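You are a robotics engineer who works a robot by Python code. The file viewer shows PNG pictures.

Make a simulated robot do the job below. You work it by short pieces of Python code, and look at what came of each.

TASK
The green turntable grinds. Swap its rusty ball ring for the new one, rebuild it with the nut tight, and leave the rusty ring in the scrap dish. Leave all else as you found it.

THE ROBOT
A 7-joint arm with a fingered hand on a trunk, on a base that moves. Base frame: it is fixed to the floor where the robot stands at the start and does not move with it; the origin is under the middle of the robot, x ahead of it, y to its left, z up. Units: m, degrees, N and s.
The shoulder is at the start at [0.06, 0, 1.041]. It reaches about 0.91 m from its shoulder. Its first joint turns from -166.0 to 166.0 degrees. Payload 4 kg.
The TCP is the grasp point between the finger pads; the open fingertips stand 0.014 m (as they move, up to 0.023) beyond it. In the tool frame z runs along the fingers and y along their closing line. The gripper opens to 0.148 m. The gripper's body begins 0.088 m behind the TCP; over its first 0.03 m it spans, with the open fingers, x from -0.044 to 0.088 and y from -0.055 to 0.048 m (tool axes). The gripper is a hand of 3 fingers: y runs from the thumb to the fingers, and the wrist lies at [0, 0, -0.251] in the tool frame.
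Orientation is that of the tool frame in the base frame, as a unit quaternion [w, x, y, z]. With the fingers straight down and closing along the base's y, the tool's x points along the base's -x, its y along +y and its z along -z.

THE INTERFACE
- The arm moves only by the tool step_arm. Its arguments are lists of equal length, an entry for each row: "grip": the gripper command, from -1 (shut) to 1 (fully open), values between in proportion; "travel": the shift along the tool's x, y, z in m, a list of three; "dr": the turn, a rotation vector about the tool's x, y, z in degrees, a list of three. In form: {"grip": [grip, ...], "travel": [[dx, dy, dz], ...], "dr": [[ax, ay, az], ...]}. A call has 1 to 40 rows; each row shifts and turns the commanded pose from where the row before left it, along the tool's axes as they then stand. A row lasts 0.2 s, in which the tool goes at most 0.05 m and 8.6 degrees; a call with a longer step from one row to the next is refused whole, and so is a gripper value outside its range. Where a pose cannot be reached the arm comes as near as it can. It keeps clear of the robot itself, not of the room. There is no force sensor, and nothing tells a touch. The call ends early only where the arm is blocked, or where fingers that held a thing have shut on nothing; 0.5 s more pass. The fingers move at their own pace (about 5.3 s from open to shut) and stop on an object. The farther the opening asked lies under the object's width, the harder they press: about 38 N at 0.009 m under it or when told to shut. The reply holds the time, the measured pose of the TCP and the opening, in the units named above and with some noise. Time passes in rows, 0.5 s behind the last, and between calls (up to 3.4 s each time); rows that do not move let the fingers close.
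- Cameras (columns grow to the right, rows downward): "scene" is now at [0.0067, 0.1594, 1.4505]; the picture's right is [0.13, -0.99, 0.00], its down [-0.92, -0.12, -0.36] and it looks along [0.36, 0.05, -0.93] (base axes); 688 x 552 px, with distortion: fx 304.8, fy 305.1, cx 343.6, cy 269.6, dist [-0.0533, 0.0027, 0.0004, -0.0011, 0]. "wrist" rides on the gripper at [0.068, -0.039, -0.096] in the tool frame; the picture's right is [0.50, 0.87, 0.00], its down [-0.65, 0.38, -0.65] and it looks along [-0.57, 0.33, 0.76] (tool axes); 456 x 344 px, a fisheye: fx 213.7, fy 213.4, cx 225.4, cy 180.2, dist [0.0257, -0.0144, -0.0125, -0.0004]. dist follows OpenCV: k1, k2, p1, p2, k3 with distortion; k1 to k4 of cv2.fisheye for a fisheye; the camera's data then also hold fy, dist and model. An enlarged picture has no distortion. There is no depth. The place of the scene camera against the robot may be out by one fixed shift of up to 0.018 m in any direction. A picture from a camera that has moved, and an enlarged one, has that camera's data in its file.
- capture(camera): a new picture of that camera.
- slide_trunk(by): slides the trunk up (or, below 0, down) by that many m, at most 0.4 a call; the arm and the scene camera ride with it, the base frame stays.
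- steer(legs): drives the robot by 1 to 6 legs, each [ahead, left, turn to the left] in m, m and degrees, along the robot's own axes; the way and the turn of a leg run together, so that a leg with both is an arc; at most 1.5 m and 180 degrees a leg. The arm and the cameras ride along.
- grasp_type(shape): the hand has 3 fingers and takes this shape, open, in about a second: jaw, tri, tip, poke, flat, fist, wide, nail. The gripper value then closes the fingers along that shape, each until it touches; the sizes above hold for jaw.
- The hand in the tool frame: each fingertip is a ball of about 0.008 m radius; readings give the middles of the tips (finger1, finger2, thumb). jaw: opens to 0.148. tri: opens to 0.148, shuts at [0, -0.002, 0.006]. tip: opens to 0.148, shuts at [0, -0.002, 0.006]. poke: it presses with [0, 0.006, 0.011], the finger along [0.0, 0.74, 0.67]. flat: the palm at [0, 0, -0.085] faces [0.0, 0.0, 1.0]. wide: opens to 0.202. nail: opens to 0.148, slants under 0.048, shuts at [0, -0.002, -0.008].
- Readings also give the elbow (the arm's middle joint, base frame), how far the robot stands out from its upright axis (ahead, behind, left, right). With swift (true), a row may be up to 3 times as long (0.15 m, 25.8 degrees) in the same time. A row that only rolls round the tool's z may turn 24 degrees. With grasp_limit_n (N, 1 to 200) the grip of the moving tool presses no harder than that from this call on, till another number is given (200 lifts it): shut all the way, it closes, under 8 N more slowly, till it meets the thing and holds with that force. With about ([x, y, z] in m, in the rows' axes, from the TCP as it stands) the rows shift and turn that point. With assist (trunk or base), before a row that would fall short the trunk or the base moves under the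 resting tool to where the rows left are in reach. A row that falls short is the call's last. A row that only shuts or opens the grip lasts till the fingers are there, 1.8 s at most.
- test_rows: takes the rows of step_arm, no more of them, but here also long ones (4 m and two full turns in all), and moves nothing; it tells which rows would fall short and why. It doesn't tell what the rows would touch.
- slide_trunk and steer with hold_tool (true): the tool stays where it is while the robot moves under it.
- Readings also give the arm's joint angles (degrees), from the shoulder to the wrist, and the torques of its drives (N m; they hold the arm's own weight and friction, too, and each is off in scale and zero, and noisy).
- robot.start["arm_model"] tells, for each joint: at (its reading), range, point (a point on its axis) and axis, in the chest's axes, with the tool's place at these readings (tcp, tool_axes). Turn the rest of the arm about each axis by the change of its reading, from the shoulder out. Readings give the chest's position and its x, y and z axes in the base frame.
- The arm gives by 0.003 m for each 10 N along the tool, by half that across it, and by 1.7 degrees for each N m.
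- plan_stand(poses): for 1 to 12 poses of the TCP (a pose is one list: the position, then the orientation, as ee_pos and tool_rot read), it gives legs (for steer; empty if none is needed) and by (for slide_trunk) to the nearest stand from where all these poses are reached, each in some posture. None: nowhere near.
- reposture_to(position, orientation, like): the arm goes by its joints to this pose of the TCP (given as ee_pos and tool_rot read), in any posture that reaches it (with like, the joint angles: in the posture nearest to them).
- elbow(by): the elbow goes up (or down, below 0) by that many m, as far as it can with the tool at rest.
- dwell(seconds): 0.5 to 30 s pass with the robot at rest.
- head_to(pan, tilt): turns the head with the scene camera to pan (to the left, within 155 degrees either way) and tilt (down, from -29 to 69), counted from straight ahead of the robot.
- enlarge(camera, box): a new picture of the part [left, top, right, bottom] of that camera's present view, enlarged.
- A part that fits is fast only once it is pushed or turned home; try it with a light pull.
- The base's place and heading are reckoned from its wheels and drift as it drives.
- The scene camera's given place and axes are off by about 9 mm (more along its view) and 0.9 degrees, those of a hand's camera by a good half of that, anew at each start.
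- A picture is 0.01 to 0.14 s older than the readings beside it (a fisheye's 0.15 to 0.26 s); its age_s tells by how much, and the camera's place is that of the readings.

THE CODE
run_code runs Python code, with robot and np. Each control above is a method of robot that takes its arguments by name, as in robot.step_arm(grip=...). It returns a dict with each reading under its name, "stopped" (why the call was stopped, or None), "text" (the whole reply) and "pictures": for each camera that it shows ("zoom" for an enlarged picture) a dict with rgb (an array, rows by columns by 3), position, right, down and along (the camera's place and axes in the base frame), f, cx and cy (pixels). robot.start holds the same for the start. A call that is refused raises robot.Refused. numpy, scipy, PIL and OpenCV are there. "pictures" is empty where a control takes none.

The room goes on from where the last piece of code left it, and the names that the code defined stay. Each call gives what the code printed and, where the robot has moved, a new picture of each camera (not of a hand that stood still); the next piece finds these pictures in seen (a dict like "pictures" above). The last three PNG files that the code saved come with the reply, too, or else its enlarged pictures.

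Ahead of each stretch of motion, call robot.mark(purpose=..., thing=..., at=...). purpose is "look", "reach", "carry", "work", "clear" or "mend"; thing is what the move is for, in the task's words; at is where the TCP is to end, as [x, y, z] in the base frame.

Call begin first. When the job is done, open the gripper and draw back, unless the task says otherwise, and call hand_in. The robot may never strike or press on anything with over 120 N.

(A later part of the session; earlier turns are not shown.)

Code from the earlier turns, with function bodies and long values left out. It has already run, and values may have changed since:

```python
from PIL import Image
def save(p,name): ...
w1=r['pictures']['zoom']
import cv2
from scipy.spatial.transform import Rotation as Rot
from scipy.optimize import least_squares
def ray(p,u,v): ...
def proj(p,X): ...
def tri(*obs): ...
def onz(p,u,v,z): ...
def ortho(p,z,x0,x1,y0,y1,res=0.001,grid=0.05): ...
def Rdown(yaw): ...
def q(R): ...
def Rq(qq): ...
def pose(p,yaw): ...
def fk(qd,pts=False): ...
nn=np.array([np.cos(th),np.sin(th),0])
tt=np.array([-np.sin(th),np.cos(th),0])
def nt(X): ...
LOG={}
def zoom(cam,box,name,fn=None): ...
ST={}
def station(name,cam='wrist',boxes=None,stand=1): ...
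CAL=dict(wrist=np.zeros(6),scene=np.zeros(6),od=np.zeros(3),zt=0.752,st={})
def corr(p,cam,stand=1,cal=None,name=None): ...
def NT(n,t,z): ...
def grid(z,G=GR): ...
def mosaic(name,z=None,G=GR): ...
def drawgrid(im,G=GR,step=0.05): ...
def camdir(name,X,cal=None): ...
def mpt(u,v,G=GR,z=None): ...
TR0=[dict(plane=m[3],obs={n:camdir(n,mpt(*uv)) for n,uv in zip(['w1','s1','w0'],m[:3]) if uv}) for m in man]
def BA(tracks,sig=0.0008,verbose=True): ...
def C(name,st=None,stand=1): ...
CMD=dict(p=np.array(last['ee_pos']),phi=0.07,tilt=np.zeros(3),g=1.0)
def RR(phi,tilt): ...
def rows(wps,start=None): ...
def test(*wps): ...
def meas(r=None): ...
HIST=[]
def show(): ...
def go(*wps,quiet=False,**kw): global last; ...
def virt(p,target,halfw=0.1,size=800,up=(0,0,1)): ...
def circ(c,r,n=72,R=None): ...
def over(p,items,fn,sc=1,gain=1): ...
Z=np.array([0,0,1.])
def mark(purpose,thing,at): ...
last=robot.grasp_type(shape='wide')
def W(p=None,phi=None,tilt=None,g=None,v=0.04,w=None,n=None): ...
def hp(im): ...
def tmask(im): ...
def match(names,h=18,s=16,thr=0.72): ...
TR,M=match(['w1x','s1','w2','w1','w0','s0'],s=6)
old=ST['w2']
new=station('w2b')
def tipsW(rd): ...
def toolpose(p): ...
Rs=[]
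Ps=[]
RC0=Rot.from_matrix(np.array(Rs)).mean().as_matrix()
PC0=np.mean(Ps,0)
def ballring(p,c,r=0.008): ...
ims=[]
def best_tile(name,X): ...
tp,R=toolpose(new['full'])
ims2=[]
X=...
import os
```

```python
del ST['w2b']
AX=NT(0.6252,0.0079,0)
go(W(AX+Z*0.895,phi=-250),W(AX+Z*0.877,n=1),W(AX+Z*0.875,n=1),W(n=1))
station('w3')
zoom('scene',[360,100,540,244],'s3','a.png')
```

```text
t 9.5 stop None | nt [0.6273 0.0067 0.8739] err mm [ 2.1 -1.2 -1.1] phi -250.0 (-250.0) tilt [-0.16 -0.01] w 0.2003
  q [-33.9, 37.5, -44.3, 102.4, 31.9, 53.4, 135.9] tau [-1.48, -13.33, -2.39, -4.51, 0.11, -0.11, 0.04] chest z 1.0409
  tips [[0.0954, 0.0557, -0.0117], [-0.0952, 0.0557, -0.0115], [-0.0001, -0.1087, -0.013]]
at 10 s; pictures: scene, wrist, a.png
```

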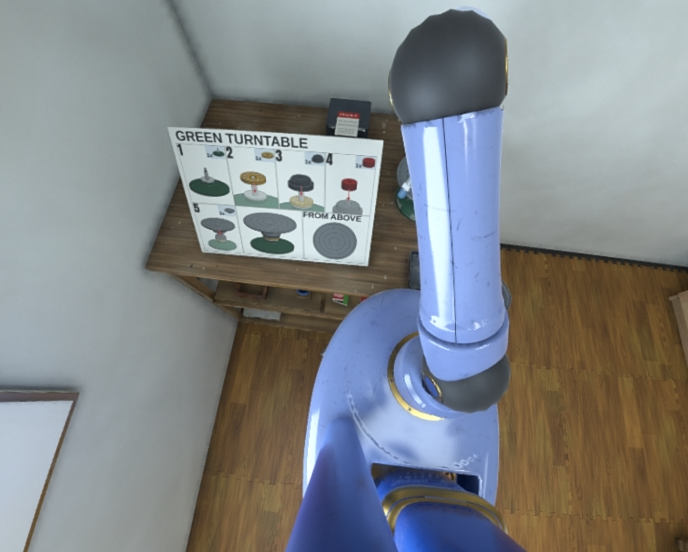

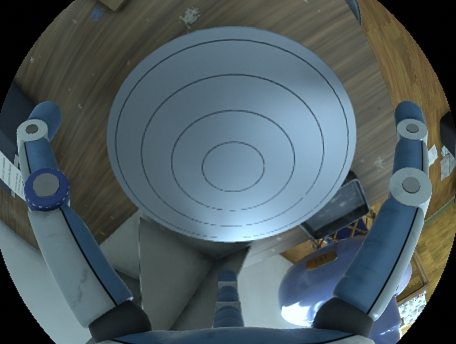

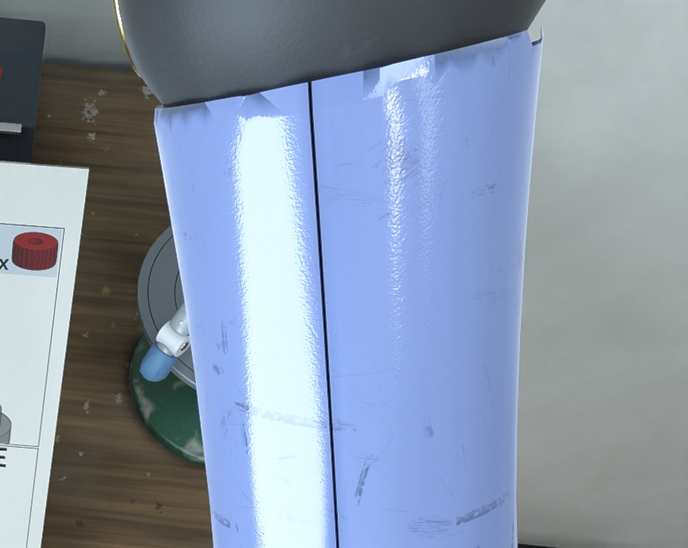

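```python
import inspect
SIGST={'w2':[.0006]*3+[.002,.002,.02],'w1':[.001]*3+[.002]*3}
def BA(tracks,sig=0.0008,verbose=True,extra=None):
    names=sorted({n for t in tracks for n in t['obs']})
    I=np.array([i for i,t in enumerate(tracks) for n in t['obs']]);J=np.array([names.index(n) for t in tracks for n in t['obs']])
    D=np.array([t['obs'][n] for t in tracks for n in t['obs']]);pl=np.array([t['plane'] for t in tracks],float)
    def un(x): return dict(wrist=x[:6],scene=x[6:12],od=x[12:15],zt=x[15],st={n:x[16+6*i:22+6*i] for i,n in enumerate(names)})
    def res(x,ret=False):
        cal=un(x);cs=[corr(ST[n]['full'],ST[n]['cam'],ST[n]['stand'],cal,n) for n in names]
        O=np.array([c['position'] for c in cs])[J];R=np.array([np.array([c['right'],c['down'],c['along']]).T for c in cs])[J]
        d=np.einsum('ijk,ik->ij',R,D);w=np.abs(d[:,2])/(O[:,2]-0.77)
        Mx=(np.eye(3)-d[:,:,None]*d[:,None,:])*w[:,None,None]**2
        A=np.zeros((len(tracks),3,3));b=np.zeros((len(tracks),3));np.add.at(A,I,Mx);np.add.at(b,I,np.einsum('ijk,ik->ij',Mx,O))
        A[:,2,2]+=pl*1e5;b[:,2]+=pl*1e5*cal['zt'];X=np.linalg.solve(A,b[...,None])[...,0]
        v=X[I]-O;e=np.cross(d,v/np.linalg.norm(v,axis=1)[:,None])
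        if ret: return X,np.linalg.norm(e,axis=1)
        e=e/sig;m=np.linalg.norm(e,axis=1)[:,None]+1e-9;e=e*np.sqrt(4*np.log1p(m**2/4))/m
        pr=np.r_[[.004]*3,[.007]*3,[.014]*3,[.012]*3,[.003,.003,.005]]
        return np.r_[e.ravel(),x[:15]/pr,x[16:]/np.concatenate([SIGST.get(n,[.0005]*3+[.001]*3) for n in names]),extra(cal) if extra else []]
    x0=np.r_[CAL['wrist'],CAL['scene'],CAL['od'],CAL['zt'],np.concatenate([CAL['st'].get(n,np.zeros(6)) for n in names])]
    s=least_squares(res,x0,x_scale=0.001,max_nfev=40);X,e=res(s.x,True);sd=np.sqrt(np.diag(np.linalg.inv(s.jac.T@s.jac)))
    CAL.update(un(s.x))
    if verbose:
        print('n',len(tracks),'med err mrad',np.median(e)*1e3,'p90',np.percentile(e,90)*1e3);print('wrist',s.x[:6],sd[:6]);print('scene',s.x[6:12],sd[6:12]);print('od',s.x[12:15],'zt',s.x[15],sd[15])
    return X,e
def sample(name,P,own=True):
    s=ST[name];out=np.full((len(P),3),np.nan);best=np.zeros(len(P))
    for t in s['tiles']:
        c=corr(t,s['cam'],s['stand'],name=name if own else None);uv=proj(c,P).astype('float32');h,w=t['rgb'].shape[:2]
        ok=((P-c['position'])@c['along']>0.01)&(uv[:,0]>1)&(uv[:,0]<w-2)&(uv[:,1]>1)&(uv[:,1]<h-2)&(t['f']>best)
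        if ok.any():
            from scipy.ndimage import map_coordinates
            out[ok]=np.stack([map_coordinates(np.asarray(t['rgb'])[...,k].astype(float),[uv[ok,1],uv[ok,0]],order=1) for k in range(3)],1);best[ok]=t['f']
    return out
def topview(name,c,half=0.1,n=700,own=True):
    a=np.linspace(half,-half,n);N,T=np.meshgrid(a,a,indexing='ij');P=c+N[...,None]*nn+T[...,None]*tt
    im=np.nan_to_num(sample(name,P.reshape(-1,3),own)).reshape(n,n,3).astype('uint8')
    return dict(position=c+Z*100,right=-tt,down=-nn,along=-Z,f=100*(n-1)/2/half,cx=(n-1)/2,cy=(n-1)/2,rgb=im)
names=['w1x','s1','w3','w2','w0','s0']
TR,M=match(names);X,e=BA(TR+TR0[-2:],sig=0.003,verbose=False)
TR,M=match(names,s=6);X,e=BA(TR+TR0[-2:],sig=0.0006);print(nt(X[-2]),nt(X[-1]));print(CAL['st']);PT=X[-2]
print('elbow',nt(np.array(last['elbow'])))
over(topview('w3',PT),[circ(PT,r) for r in (0.02,0.04,0.06,0.078,0.0845)],'a.png')
over(topview('w1x',PT),[circ(PT,r) for r in (0.02,0.04,0.06,0.078,0.0845)],'b.png')
```

```text
{'w1x': 188, 's1': 208, 'w3': 65, 'w2': 88, 'w0': 127, 's0': 192}
{'w1x': 193, 's1': 212, 'w3': 69, 'w2': 94, 'w0': 136, 's0': 197}
n 281 med err mrad 0.19193134391298283 p90 0.9607320761727484
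wrist [-0.0035 -0.0035 -0.0016  0.007   0.0055 -0.0011] [0.0005 0.0025 0.0029 0.0006 0.0021 0.0024]
scene [ 0.0011 -0.011  -0.0079 -0.0011  0.0045 -0.0109] [0.0018 0.0019 0.004  0.001  0.0016 0.003 ]
od [0.0013 0.0002 0.001 ] zt 0.7580814199460333 0.0039298357344958144
[0.623  0.006  0.8601] [ 0.8323 -0.0381  0.7761]
{'s0': array([ 0.    , -0.0003,  0.0001,  0.    ,  0.    , -0.0004]), 's1': array([-0.0001,  0.0003, -0.0001, -0.0001, -0.0001,  0.0005]), 'w0': array([ 0.    ,  0.0003, -0.    , -0.0001, -0.0002,  0.0001]), 'w1': array([ 0.0001,  0.0004, -0.0007, -0.0001,  0.0016,  0.001 ]), 'w1x': array([-0.0002, -0.0004, -0.0002, -0.0003,  0.0001,  0.0012]), 'w2': array([-0.    , -0.0002,  0.0004, -0.0031, -0.0015,  0.0138]), 'w3': array([ 0.0002,  0.0001,  0.0001, -0.0001, -0.0004, -0.0015])}
elbow [0.3644 0.1052 1.292 ]
at 10 s; pictures: a.png, b.png
```

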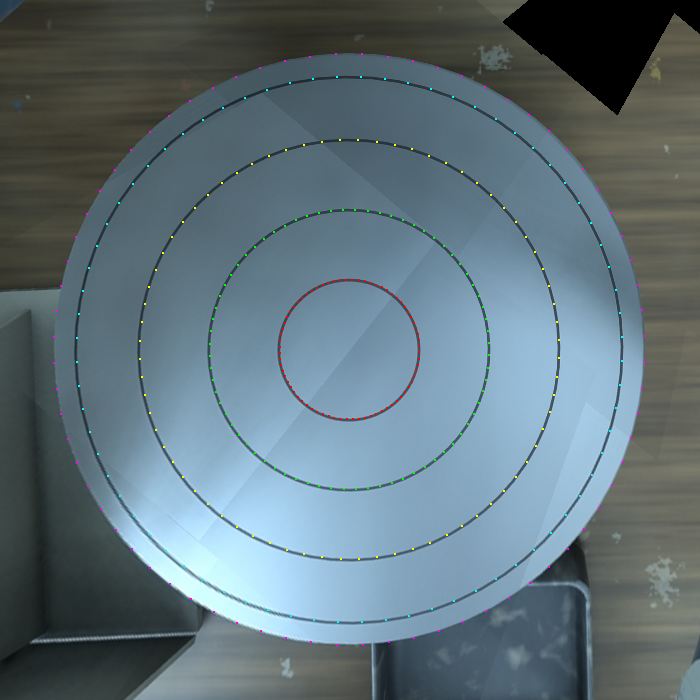

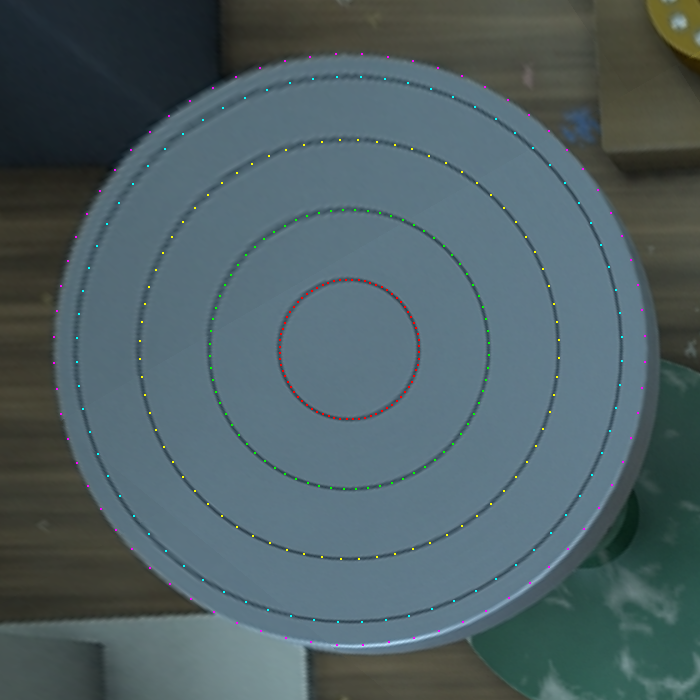

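```python
def tipsheet(fn):
    rowsI=[]
    for nm in ['w1','w3']:
        ims=[];tp,R=toolpose(ST[nm]['full'])
        for X in tp+R.apply(ST[nm]['rd']['fingertips']):
            v=virt(best_tile(nm,X),X,0.02,400);over(v,[ballring(v,X,0.009),X],fn);ims.append(np.array(Image.open(fn)))
        rowsI.append(np.hstack(ims))
    ims2=[]
    for nm,rd,ii in [('sh1',ST['w1x']['rd'],[1]),('s2',ST['w2']['rd'],[2]),('s3',ST['w3']['rd'],[1])]:
        for X in tipsW(rd)[ii]:
            v=virt(C(nm),X,0.02,400);over(v,[ballring(v,X,0.009),X],fn);ims2.append(np.array(Image.open(fn)))
    Image.fromarray(np.vstack(rowsI+[np.hstack(ims2)])).save(fn)
tipsheet('a.png')
print(nt(toolpose(ST['w3']['full'])[0]),nt(np.array(last['ee_pos'])),nt(CMD['p']),PC0+RC0@CAL['wrist'][:3])
print(robot.test_rows(grip=[1],travel=[[0,0,0]],dr=[[0,0,0]])['text'],tipsW(last))
AX=PT*[1,1,0];zt=CAL['zt']
v0=virt(corr(w1,'wrist',0,name='w0'),AX+Z*0.82,0.05)
over(v0,[circ(AX+Z*PT[2],0.085,200),circ(AX+Z*(PT[2]-0.008),0.085,200),circ(AX+Z*0.797,0.025),circ(AX+Z*0.805,0.025),circ(AX+Z*0.817,0.027)],'b.png')
```

```text
[0.6258 0.0071 0.8752] [0.6273 0.0067 0.8739] [0.6252 0.0079 0.875 ] [ 0.0692 -0.0437 -0.0943]
every row is in reach
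fingertips at the last pose, as now bent (base frame): [[0.614, 0.033, 0.887], [0.512, 0.193, 0.887], [0.701, 0.201, 0.888]] [[0.6152 0.0308 0.8859]
 [0.5132 0.1918 0.8852]
 [0.703  0.1995 0.8868]]
at 10 s; pictures: scene, wrist, a.png, b.png
```

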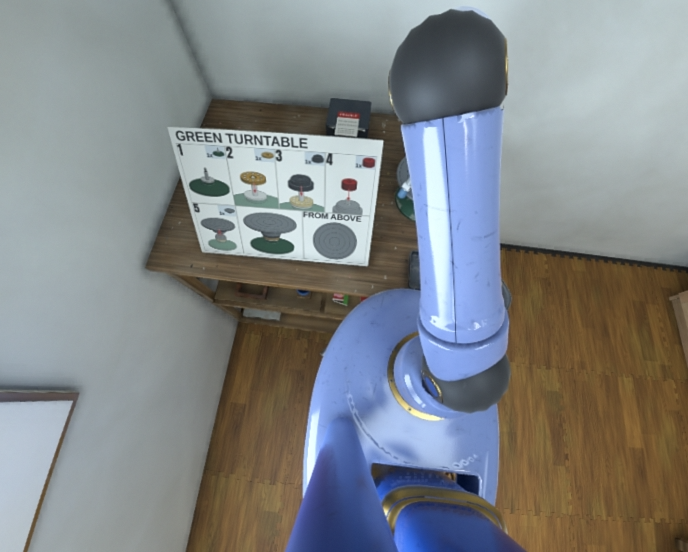

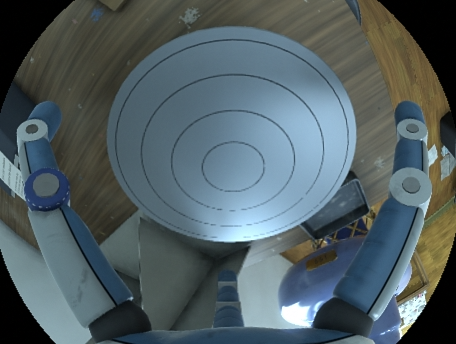

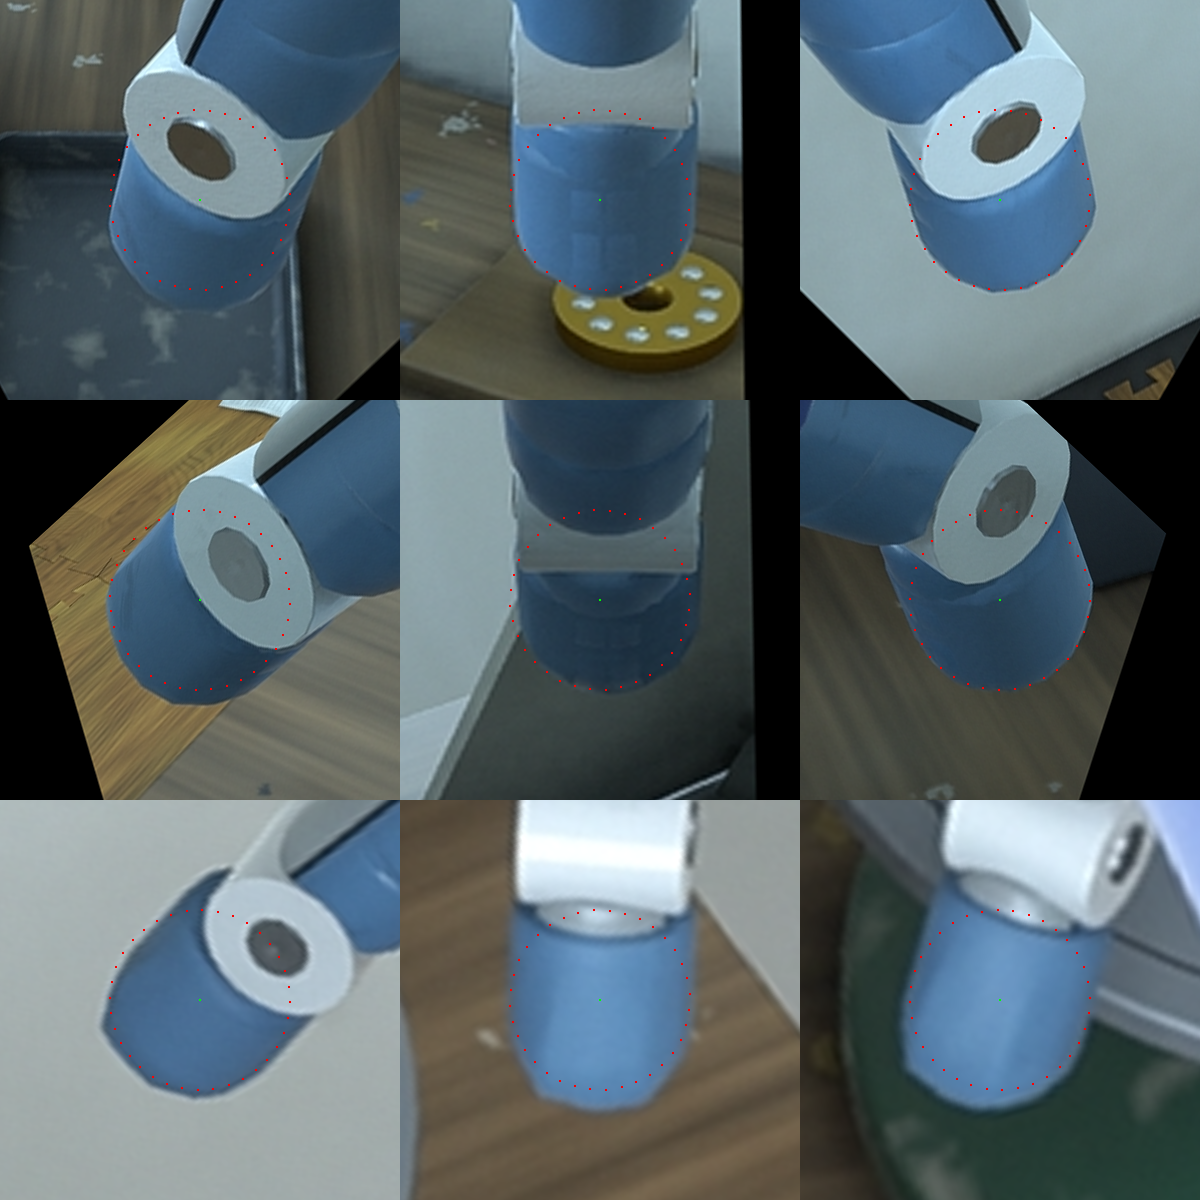

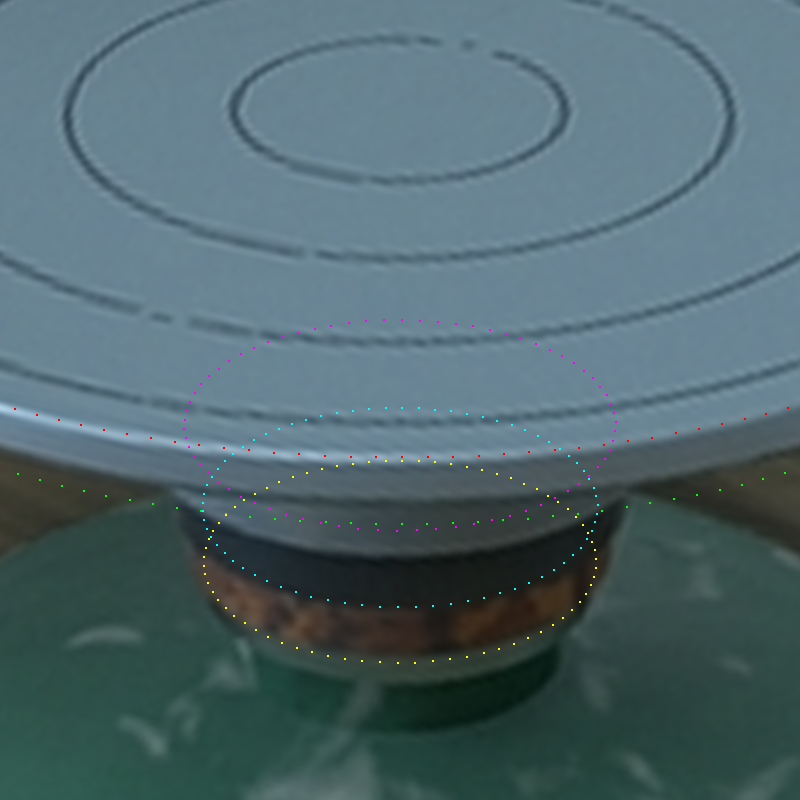

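```python
def camtool(p=None):
    p=dict(p or ST['w3']['full']);p.update(position=PC0,right=RC0[:,0],down=RC0[:,1],along=RC0[:,2]);return corr(p,'wrist')
def fingerpt(u,v,ang,p=None,off=0.009):
    c=camtool(p);o,d=ray(c,u,v);e=np.array([np.cos(np.radians(ang)),np.sin(np.radians(ang)),0]);m=np.cross([0,0,1],e);s=np.sign(o@m)
    X=o+d*(s*off-o@m)/(d@m);return np.array([X@e,X[2]])
print('wide thumb',fingerpt(31.5,128,-90),fingerpt(46,188,-90,off=0.011),'f1',fingerpt(412.5,128,30),fingerpt(411,187,30,off=0.011))
print('jaw thumb',fingerpt(91.5,127,-90),fingerpt(81,179,-90,off=0.011),'f1',fingerpt(363,127,30),fingerpt(378,179,30,off=0.011))
ch=np.array(last['chest position']);CA=np.array(last['chest axes']).T
t_,T_,P_=fk(last['joint angles'],True);print([nt(ch+CA@p) for p in P_],nt(ch+CA@t_))
def elbowpos(wrist,sw,shz=1.041):
    S=NT(0.164,0,shz);d=wrist-S;L=np.linalg.norm(d);u=d/L;a=(0.339**2-0.325**2+L*L)/(2*L);h=np.sqrt(max(0,0.339**2-a*a));up=Z-u*u[2];up/=np.linalg.norm(up);lf=np.cross(up,u)
    return S+u*a+h*(up*np.cos(np.radians(sw))+lf*np.sin(np.radians(sw)))
edge=np.array([NT(0.556,0.139+s,1.025) for s in np.linspace(0,0.3,61)]+[NT(0.556-0.146*s,0.139,1.025-0.265*s) for s in np.linspace(0,1,30)])
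def clear(tcp,sw,shz=1.041):
    w=tcp+Z*0.251;e=elbowpos(w,sw,shz);L=np.linspace(e,w,60);return round(float(np.linalg.norm(L[:,None]-edge[None],axis=2).min()),3)
print('now',[(sw,nt(elbowpos(CMD['p']+Z*0.251,sw))) for sw in (20,30)])
for nm,P in dict(left=NT(0.732,0.088,0.79),right=NT(0.55,-0.105,0.79),axis=NT(0.623,0.006,0.80),ring=NT(0.832,-0.038,0.78)).items():
    print(nm,[[clear(P,sw,shz) for sw in (-30,0,15,30,45)] for shz in (1.041,1.12)])
```

```text
wide thumb [ 0.1012 -0.0334] [ 0.0745 -0.0569] f1 [ 0.0968 -0.0286] [ 0.0737 -0.056 ]
jaw thumb [ 0.0779 -0.0162] [ 0.0656 -0.0473] f1 [ 0.0767 -0.0136] [ 0.0648 -0.0467]
[array([ 0.164 , -0.0004,  0.8792]), array([ 0.164 , -0.0004,  1.0411]), array([0.215 , 0.0339, 1.1212]), array([0.3655, 0.1043, 1.2922]), array([0.466 , 0.0803, 1.2555]), array([0.6271, 0.0078, 1.1244]), array([0.6271, 0.0078, 1.0544])] [0.627  0.0076 0.8737]
now [(20, array([0.363 , 0.0838, 1.3024])), (30, array([0.3655, 0.1209, 1.2854]))]
left [[0.143, 0.125, 0.113, 0.098, 0.081], [0.151, 0.138, 0.128, 0.115, 0.1]]
right [[0.245, 0.244, 0.234, 0.214, 0.184], [0.245, 0.244, 0.237, 0.219, 0.192]]
axis [[0.151, 0.149, 0.142, 0.129, 0.112], [0.151, 0.15, 0.145, 0.135, 0.12]]
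ring [[0.161, 0.161, 0.161, 0.161, 0.161], [0.167, 0.167, 0.167, 0.167, 0.167]]
at 10 s; pictures: none, as the robot has not moved
```

```python
def gw(w,full=0.148): return 2*w/full-1
def cpose():
    p=robot.capture(camera='wrist')['pictures']['wrist'];tp,R=toolpose(p);print('  cam-derived tcp',nt(tp),'minus cmd mm',np.round(nt(tp-CMD['p'])*1e3,1));return tp,R
mark('reach','turntable plate',AX+Z*0.852)
go(W(AX+NT(-0.0005,0.0005,0.852),v=0.012),W(g=gw(0.15,0.202),n=1),W(n=2),grasp_limit_n=30)
cpose();station('w4')
over(topview('w4',PT,0.12),[circ(PT,r) for r in (0.02,0.04,0.06,0.078,0.0845)],'a.png')
print([nt(x) for x in tipsW(last)])
```

```text
t 11.8 stop None | nt [0.6232 0.0066 0.853 ] err mm [0.7 0.1 1. ] phi -249.9 (-250.0) tilt [-0.08 -0.09] w 0.166
  q [-32.9, 38.9, -42.7, 104.3, 33.7, 50.2, 134.1] tau [-0.81, -11.75, -2.12, -3.19, -0.06, -0.03, 0.05] chest z 1.0409
  tips [[0.0781, 0.045, 0.0002], [-0.078, 0.0441, 0.0014], [0.0003, -0.0904, -0.0004]]
  cam-derived tcp [0.6218 0.0064 0.8526] minus cmd mm [-0.7 -0.2  0.6]
[array([ 0.6078, -0.0822,  0.8529]), array([0.5549, 0.0647, 0.8514]), array([0.7082, 0.0374, 0.8535])]
at 12 s; pictures: scene, wrist, a.png
```

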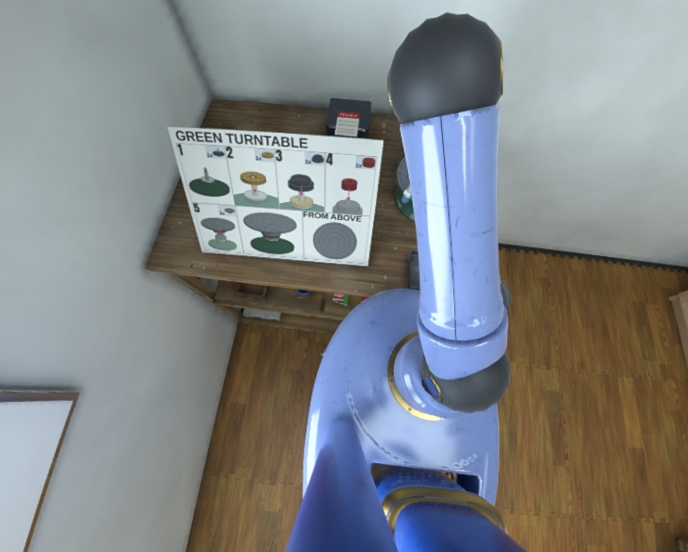

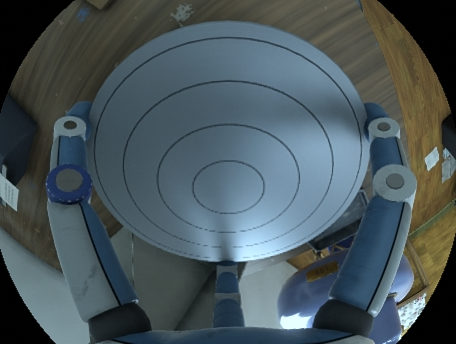

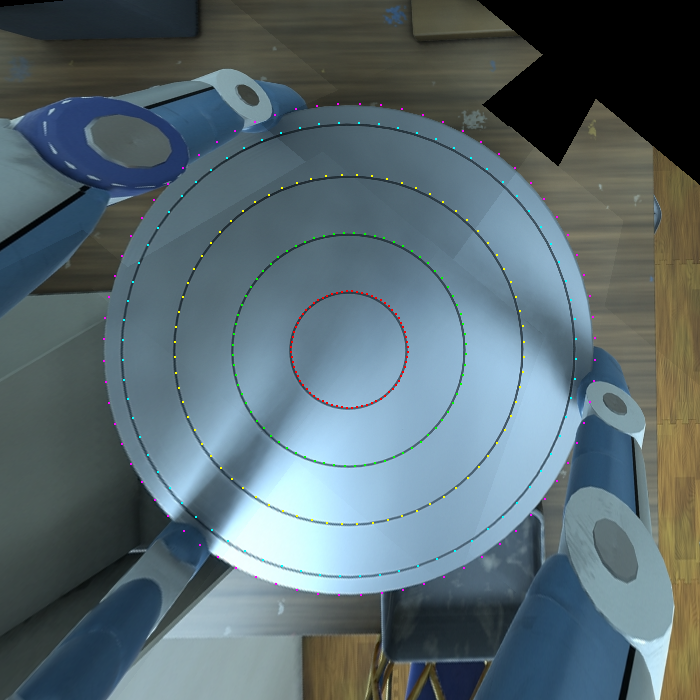

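```python
PLATE_GRASP=dict(CMD)
zoom('scene',[380,165,440,213],'s4')
mark('carry','turntable plate',NT(0.732,0.088,0.794))
go(W(CMD['p']+Z*0.012,v=0.004),W(n=1))
cpose();zoom('scene',[380,165,440,213],'s5')
Image.fromarray(np.hstack([LOG['s4']['rgb'],LOG['s5']['rgb']]).astype('uint8')).save('a.png')
```

```text
t 13.0 stop None | nt [0.6245 0.0081 0.8631] err mm [ 2.   1.6 -0.9] phi -250.0 (-250.0) tilt [-0.08 -0.09] w 0.1643
  q [-33.5, 38.1, -43.6, 103.5, 32.6, 51.8, 135.1] tau [-1.64, -15.1, -3.36, -6.11, 0.13, 0.0, 0.07] chest z 1.0409
  tips [[0.0792, 0.0446, -0.0002], [-0.0768, 0.0438, 0.0007], [0.0003, -0.09, 0.0]]
  cam-derived tcp [0.6221 0.0056 0.8632] minus cmd mm [-0.4 -1.  -0.8]
at 13 s; pictures: scene, wrist, a.png
```

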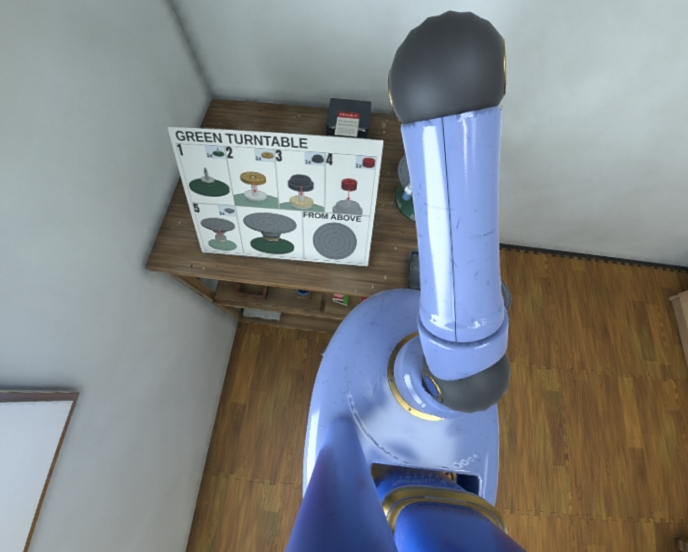

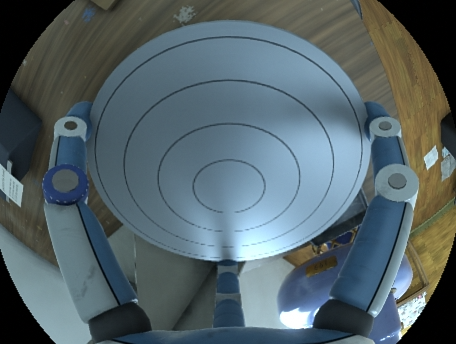

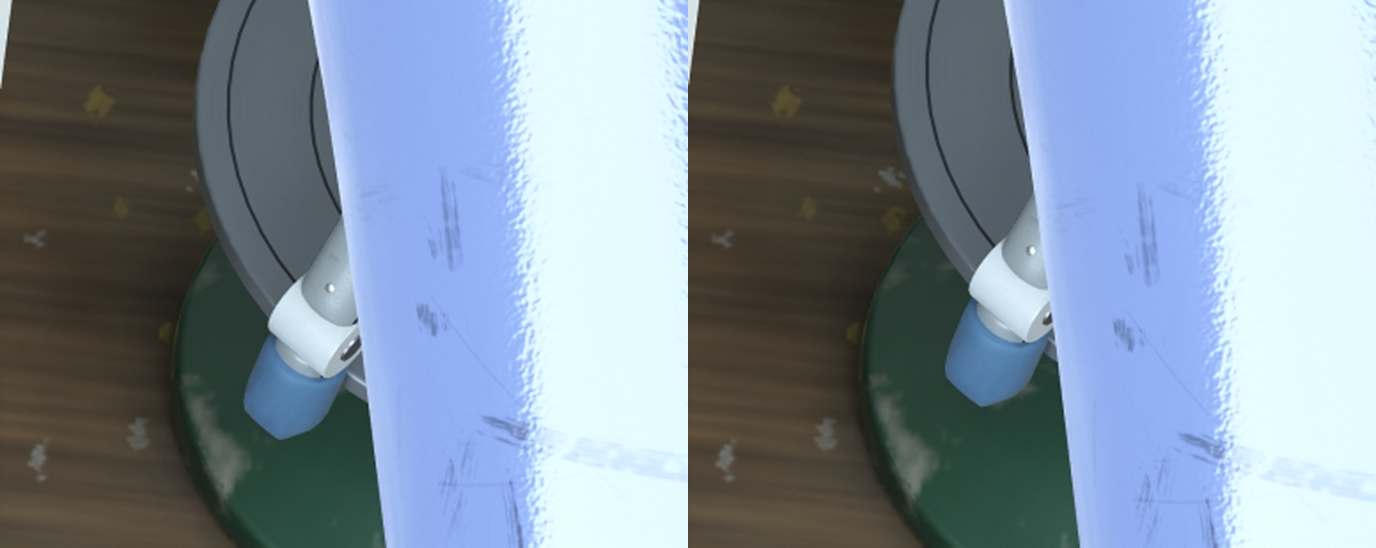

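```python
PSPOT=NT(0.732,0.088,0)
p0=CMD['p']*[1,1,0]
go(W(p0+Z*0.895,v=0.012),W(p0*0.85+PSPOT*0.15+Z*0.903,n=1),W(p0*0.1+PSPOT*0.9+Z*0.89,v=0.03),W(PSPOT+Z*0.868,n=1),W(PSPOT+Z*0.812,v=0.02),W(PSPOT+Z*0.804,n=1),W(n=1))
cpose();print(nt(np.array(last['elbow'])))
zoom('scene',[340,110,450,198],'s6','a.png');station('w5')
```

```text
t 16.7 stop None | nt [0.733  0.0886 0.8043] err mm [1.  0.6 0.3] phi -250.0 (-250.0) tilt [-0.08 -0.09] w 0.1639
  q [-29.6, 59.1, -37.5, 72.5, 36.8, 60.3, 147.8] tau [-1.38, -20.74, -4.04, -6.22, 0.07, 0.01, 0.07] chest z 1.0415
  tips [[0.0792, 0.0446, -0.0002], [-0.0767, 0.0434, 0.0009], [0.0003, -0.09, 0.0]]
  cam-derived tcp [0.7313 0.087  0.805 ] minus cmd mm [-0.7 -1.   1. ]
[0.4374 0.1274 1.1871]
at 17 s; pictures: scene, wrist, a.png
```

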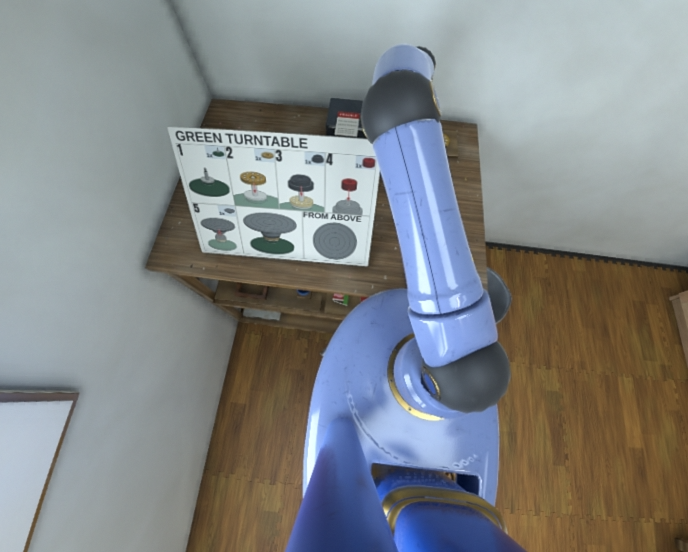

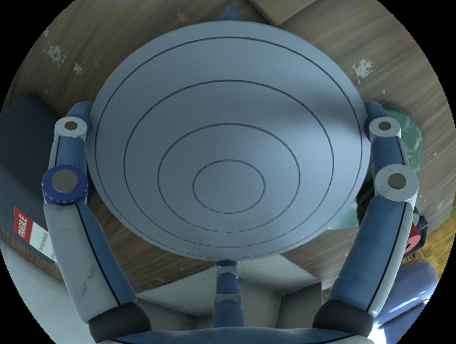

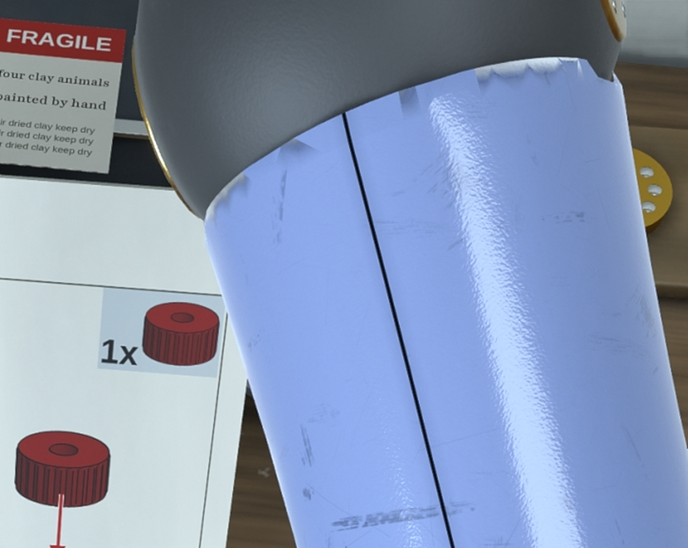

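```python
go(W(PSPOT+Z*0.7945,v=0.0035),W(n=1));cpose()
```

```text
t 18.0 stop None | nt [0.7341 0.0896 0.7951] err mm [2.1 1.6 0.6] phi -250.0 (-250.0) tilt [-0.08 -0.09] w 0.1639
  q [-29.3, 60.1, -37.1, 72.1, 37.2, 59.6, 147.7] tau [-1.68, -21.52, -3.98, -5.8, 0.08, -0.04, 0.06] chest z 1.0415
  tips [[0.0792, 0.0446, -0.0002], [-0.0767, 0.0434, 0.0009], [0.0003, -0.09, 0.0]]
  cam-derived tcp [0.7329 0.0884 0.795 ] minus cmd mm [0.9 0.4 0.5]
at 18 s; pictures: scene, wrist
```

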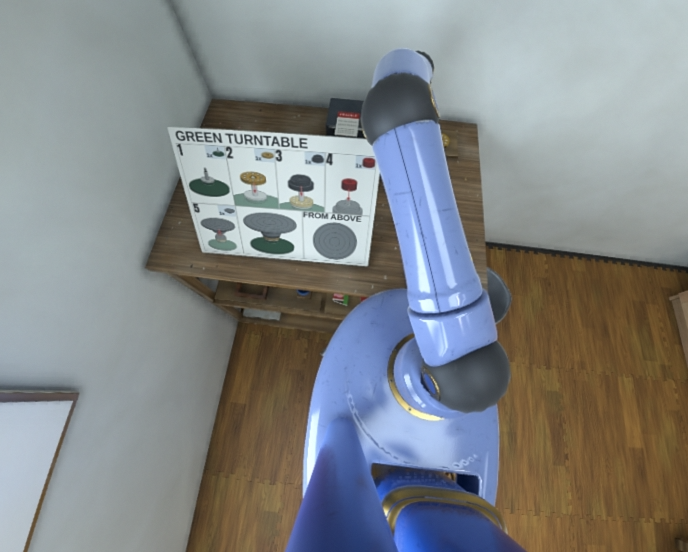

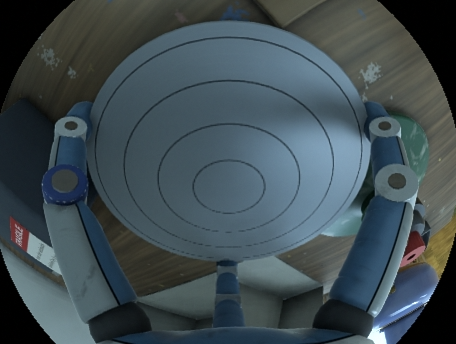

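```python
go(W(PSPOT+Z*0.792,n=1),W(n=1));cpose()
```

```text
t 18.9 stop None | nt [0.7337 0.0876 0.7933] err mm [ 1.7 -0.4  1.3] phi -249.9 (-250.0) tilt [ 0.01 -0.16] w 0.1639
  q [-29.2, 60.1, -37.0, 72.2, 37.3, 59.3, 147.5] tau [-1.53, -19.6, -3.59, -4.85, 0.04, -0.16, 0.06] chest z 1.0415
  tips [[0.0776, 0.0448, -0.0005], [-0.0767, 0.0434, 0.0009], [0.0003, -0.09, 0.0]]
  cam-derived tcp [0.7345 0.0878 0.7951] minus cmd mm [ 2.5 -0.2  3.1]
at 19 s; pictures: scene, wrist
```

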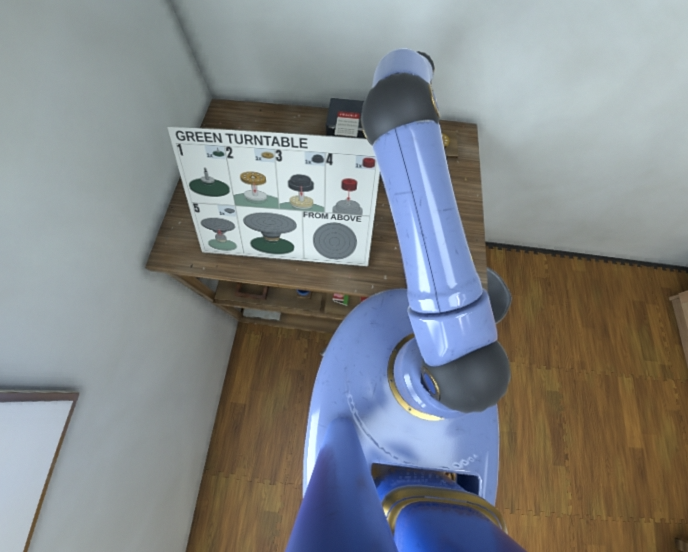

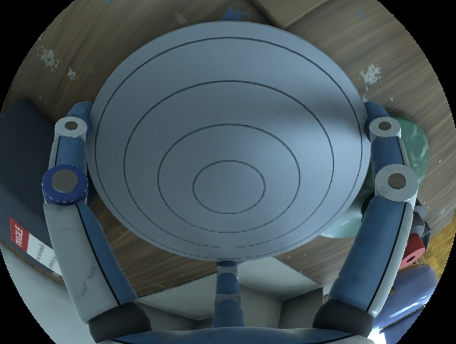

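```python
PLATE_DOWN=dict(CMD)
def G(w): return gw(w,0.202)
_station=station
def station(name,*a,**k):
    s=_station(name,*a,**k);s['cmd']=dict(CMD);return s
mark('clear','turntable plate',PSPOT+Z*0.86)
go(W(g=G(0.192),n=1),W(PSPOT+Z*0.86,v=0.025),quiet=True)
mark('reach','nut',AX+Z*0.875)
go(W(PSPOT*0.85+AX*0.15+Z*0.882,g=G(0.15),n=2),W(PSPOT*0.1+AX*0.9+Z*0.885,g=G(0.052),phi=-268,n=6),W(AX+Z*0.872,phi=-272,n=3),W(n=2))
cpose();station('w6')
zoom('wrist',[170,110,290,230],'n1','a.png')
```

```text
t 24.7 stop None | nt [0.6232 0.0065 0.8727] err mm [0.2 0.5 0.7] phi -272.0 (-272.0) tilt [ 0.21 -0.27] w 0.0498
  q [-37.1, 39.0, -49.1, 103.6, 36.1, 54.3, 154.3] tau [-1.56, -12.53, -2.94, -4.7, 0.06, 0.02, 0.07] chest z 1.0408
  tips [[0.0269, 0.0153, 0.0058], [-0.0269, 0.0163, 0.0062], [-0.0003, -0.033, 0.0063]]
  cam-derived tcp [0.6221 0.0062 0.8722] minus cmd mm [-0.9  0.2  0.2]
at 25 s; pictures: scene, wrist, a.png
```

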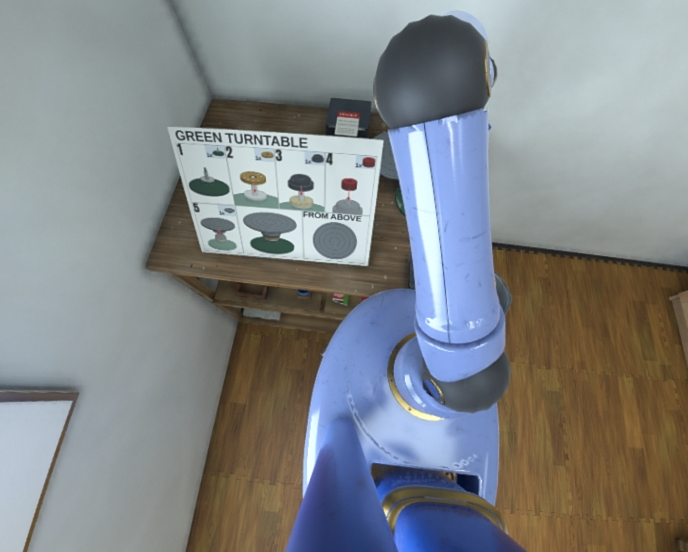

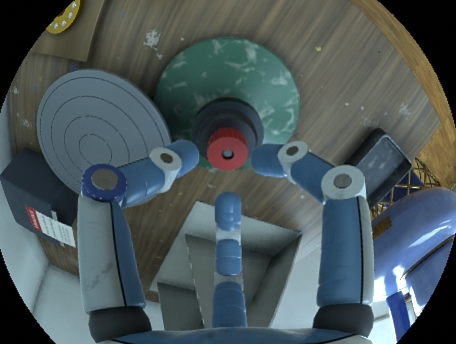

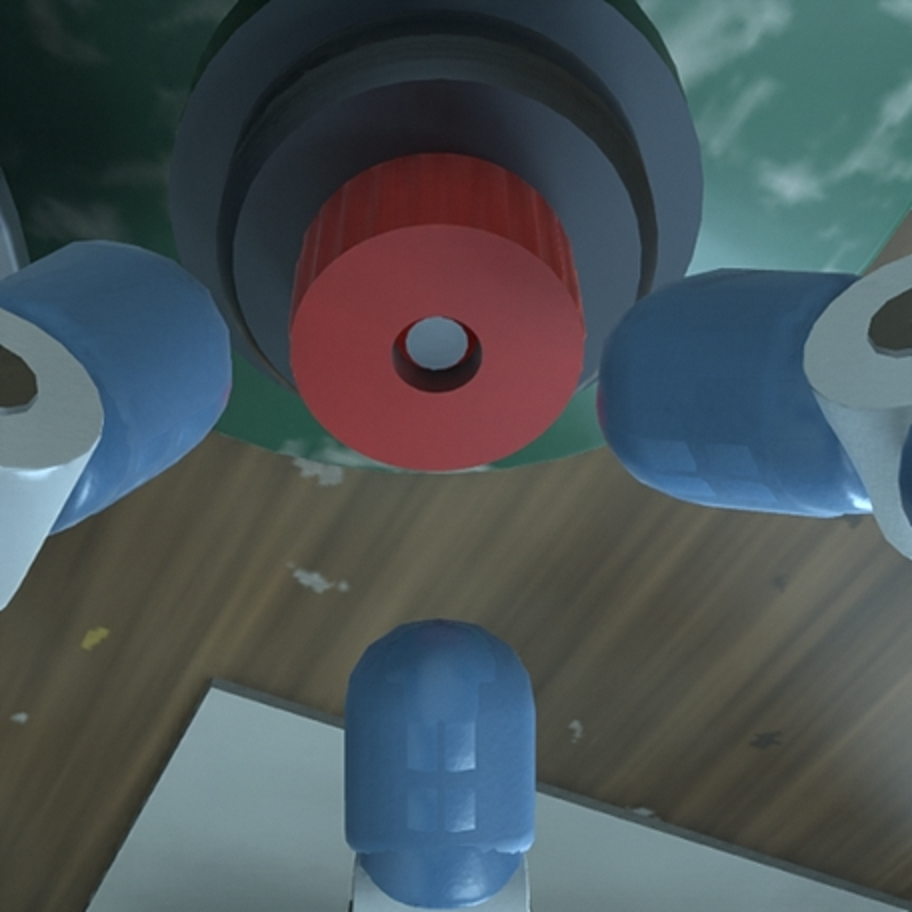

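```python
REF={}
def mkref(k):
    m=mosaic(k);REF[k]=(hp(m),cv2.erode(tmask(m),np.ones((41,41),'uint8')))
for k in ['w3','w2','w1x','s1']: mkref(k)
def locate(name,h=18,verbose=True):
    CAL['st'][name]=np.zeros(6)
    for s in (12,4):
        m=mosaic(name);H=hp(m);K=cv2.erode(tmask(m),np.ones((41,41),'uint8'));Xs=[];Ds=[]
        for k,(Hr,Kr) in REF.items():
            pts=cv2.goodFeaturesToTrack(Hr,60,0.002,14,mask=Kr&K,blockSize=7)
            if pts is None: continue
            for u,v in pts[:,0].astype(int):
                if min(u,v)<h+s+1 or u>H.shape[1]-h-s-2 or v>H.shape[0]-h-s-2: continue
                R=cv2.matchTemplate(H[v-h-s:v+h+s+1,u-h-s:u+h+s+1],Hr[v-h:v+h+1,u-h:u+h+1],cv2.TM_CCOEFF_NORMED);_,mx,_,(x,y)=cv2.minMaxLoc(R)
                if mx<0.7 or x in(0,2*s) or y in(0,2*s): continue
                dx=(R[y,x-1]-R[y,x+1])/(2*(R[y,x-1]-2*mx+R[y,x+1]));dy=(R[y-1,x]-R[y+1,x])/(2*(R[y-1,x]-2*mx+R[y+1,x]))
                Xs.append(mpt(u,v));Ds.append(camdir(name,mpt(u+x-s+dx,v+y-s+dy)))
        Xs=np.array(Xs);Ds=np.array(Ds);S=ST[name]
        def res(x):
            cal=dict(CAL);cal['st']={name:x};c=corr(S['full'],S['cam'],1,cal,name);d=(Xs-c['position'])@np.array([c['right'],c['down'],c['along']]).T
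            return np.r_[(np.cross(Ds,d/np.linalg.norm(d,axis=1)[:,None])/0.001).ravel(),x/np.r_[[.002]*3,[.01]*3]]
        o=least_squares(res,CAL['st'][name],loss='soft_l1',x_scale=0.001);CAL['st'][name]=o.x
    c=corr(S['full'],S['cam'],1,name=name);S['n']=len(Xs)
    if S['cam']=='wrist':
        tp,R=maptool(name)
        if verbose: print(name,'pts',len(Xs),'med',round(float(np.median(np.abs(o.fun))),2),'tcp(map)',nt(tp),'- cmd mm',np.round(nt(tp-S['cmd']['p'])*1e3,2) if 'cmd' in S else None,'rot-cmd deg',np.round(nt((R*RR(S['cmd']['phi'],S['cmd']['tilt']).inv()).as_rotvec(degrees=True)),2) if 'cmd' in S else None)
    return c
def maptool(name):
    c=corr(ST[name]['full'],'wrist',1,name=name);ct=camtool()
    R=Rot.from_matrix(np.array([c['right'],c['down'],c['along']]).T@np.array([ct['right'],ct['down'],ct['along']]));return c['position']-R.apply(ct['position']),R
for k,i in dict(w2=0,w3=1,w4=2,w5=4).items(): ST[k]['cmd']=HIST[i][0]
tp,R=maptool('w3');print('w3',nt(tp-ST['w3']['cmd']['p'])*1e3)
for k in ['w4','w5','w6']: locate(k)
def fitcirc(p,uvs,z=None,r=None,c=None,sc=2):
    uvs=(np.array(uvs,float)+0.5)/sc-0.5
    def f(z):
        P=np.array([onz(p,u,v,z) for u,v in uvs])[:,:2];A=np.c_[2*P,np.ones(len(P))];s=np.linalg.lstsq(A,(P**2).sum(1),rcond=None)[0];return np.r_[s[:2],z],np.sqrt(s[2]+s[0]**2+s[1]**2)
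    if z is None:
        z=least_squares(lambda x:[f(x[0])[1]-r] if r else (f(x[0])[0]-c)[:2],[0.8],x_scale=0.001,xtol=1e-12,gtol=1e-15).x[0]
    return f(z)
c=C('n1','w6')
for nm,uv in dict(nuttop=[(290,345),(584,345),(437,224),(437,470)],hole=[(392,353),(482,353),(437,392),(437,316)],nutbot=[(442,152),(325,203),(553,203)],hubtop=[(442,78),(233,250),(641,250)],hubstep=[(440,10),(238,130),(632,130)],hubout=[(169,190),(703,190),(240,30),(640,30)],stud=[(406,343),(469,343),(437,370)]).items():
    X,r_=fitcirc(c,uv,c=AX);print(nm,nt(X),round(r_,4))
over(topview('w6',NT(0.733,0.088,0.802),0.1),[circ(NT(0.733,0.088,0.802),r) for r in (0.02,0.04,0.06,0.078,0.0845)],'a.png')
```

```text
w3 [ 0.927  -0.6338  0.2913]
w4 pts 59 med 0.19 tcp(map) [0.6223 0.0059 0.8533] - cmd mm [-0.19 -0.67  1.29] rot-cmd deg [-0.1  -0.09  0.14]
w5 pts 71 med 0.26 tcp(map) [0.7313 0.0885 0.8045] - cmd mm [-0.69  0.54  0.52] rot-cmd deg [-0.06 -0.09  0.04]
w6 pts 103 med 0.18 tcp(map) [0.622  0.006  0.8726] - cmd mm [-0.96  0.02  0.57] rot-cmd deg [ 0.14 -0.23  0.04]
nuttop [0.6231 0.0061 0.8442] 0.014
hole [0.6231 0.0061 0.8443] 0.0043
nutbot [0.6229 0.0059 0.8308] 0.0143
hubtop [0.623 0.006 0.829] 0.021
hubstep [0.6231 0.0061 0.8176] 0.023
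hubout [0.6229 0.006  0.8173] 0.0289
stud [0.623  0.006  0.8424] 0.003
at 25 s; pictures: a.png
```

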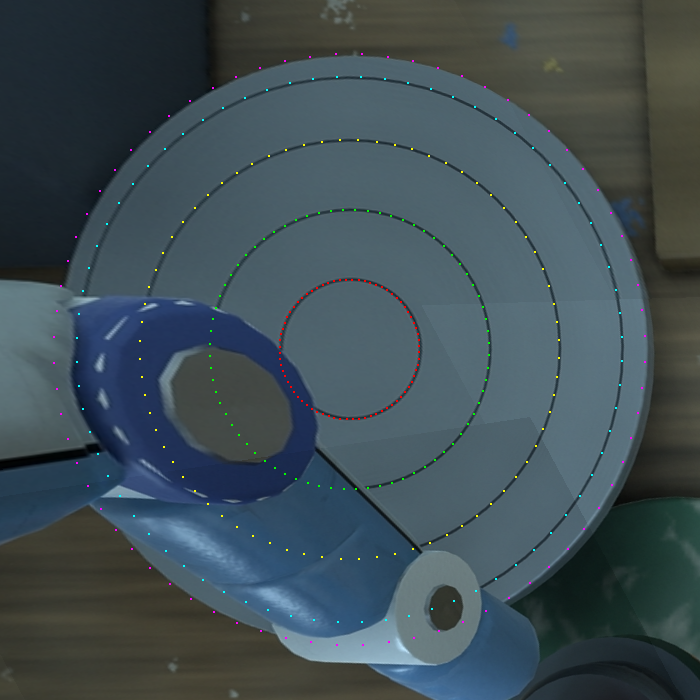

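```python
AXc=AX+NT(0.0003,0.0002,0)
mark('reach','nut',AXc+Z*0.8447)
go(W(AXc+Z*0.848,g=G(0.04),n=2),W(AXc+Z*0.8447,n=1),W(g=G(0.012),n=1),W(n=1),grasp_limit_n=38)
station('w7');locate('w7');zoom('wrist',[170,120,290,240],'n2','a.png')
mark('work','nut',AXc+Z*0.8447)
go(W(phi=-262,n=1),W(phi=-225,n=2),W(n=1))
station('w8');locate('w8');zoom('wrist',[170,120,290,240],'n3','b.png')
Image.fromarray(np.hstack([topview(k,AX+Z*0.77,0.1,500)['rgb'] for k in ['w7','w8']])).save('c.png')
```

```text
t 26.8 stop None | nt [0.6243 0.0056 0.8449] err mm [ 1.  -0.6  0.2] phi -272.0 (-272.0) tilt [ 0.3 -0.2] w 0.0278
  q [-35.4, 41.7, -46.7, 104.2, 38.6, 51.4, 152.6] tau [-1.73, -12.34, -3.31, -4.37, 0.13, -0.57, 0.07] chest z 1.0408
  tips [[0.0168, 0.0099, 0.0052], [-0.0166, 0.0094, 0.0054], [-0.0003, -0.0179, 0.0039]]
w7 pts 56 med 0.22 tcp(map) [0.6228 0.0067 0.8458] - cmd mm [-0.46  0.44  1.12] rot-cmd deg [ 0.24 -0.11  0.04]
t 28.1 stop None | nt [0.6239 0.0073 0.845 ] err mm [0.6 1.1 0.3] phi -224.9 (-225.0) tilt [0. 0.] w 0.0265
  q [-28.2, 37.8, -36.0, 104.1, 29.0, 47.8, 112.7] tau [-1.02, -13.68, -2.96, -5.5, -0.21, -1.16, -0.25] chest z 1.0409
  tips [[0.0112, 0.0159, 0.004], [-0.0172, 0.0008, 0.0031], [0.0005, -0.0184, 0.0043]]
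w8 pts 97 med 0.21 tcp(map) [0.6234 0.007  0.8448] - cmd mm [0.09 0.74 0.08] rot-cmd deg [-0.06 -0.11 -0.05]
at 28 s; pictures: scene, wrist, a.png, b.png, c.png
```

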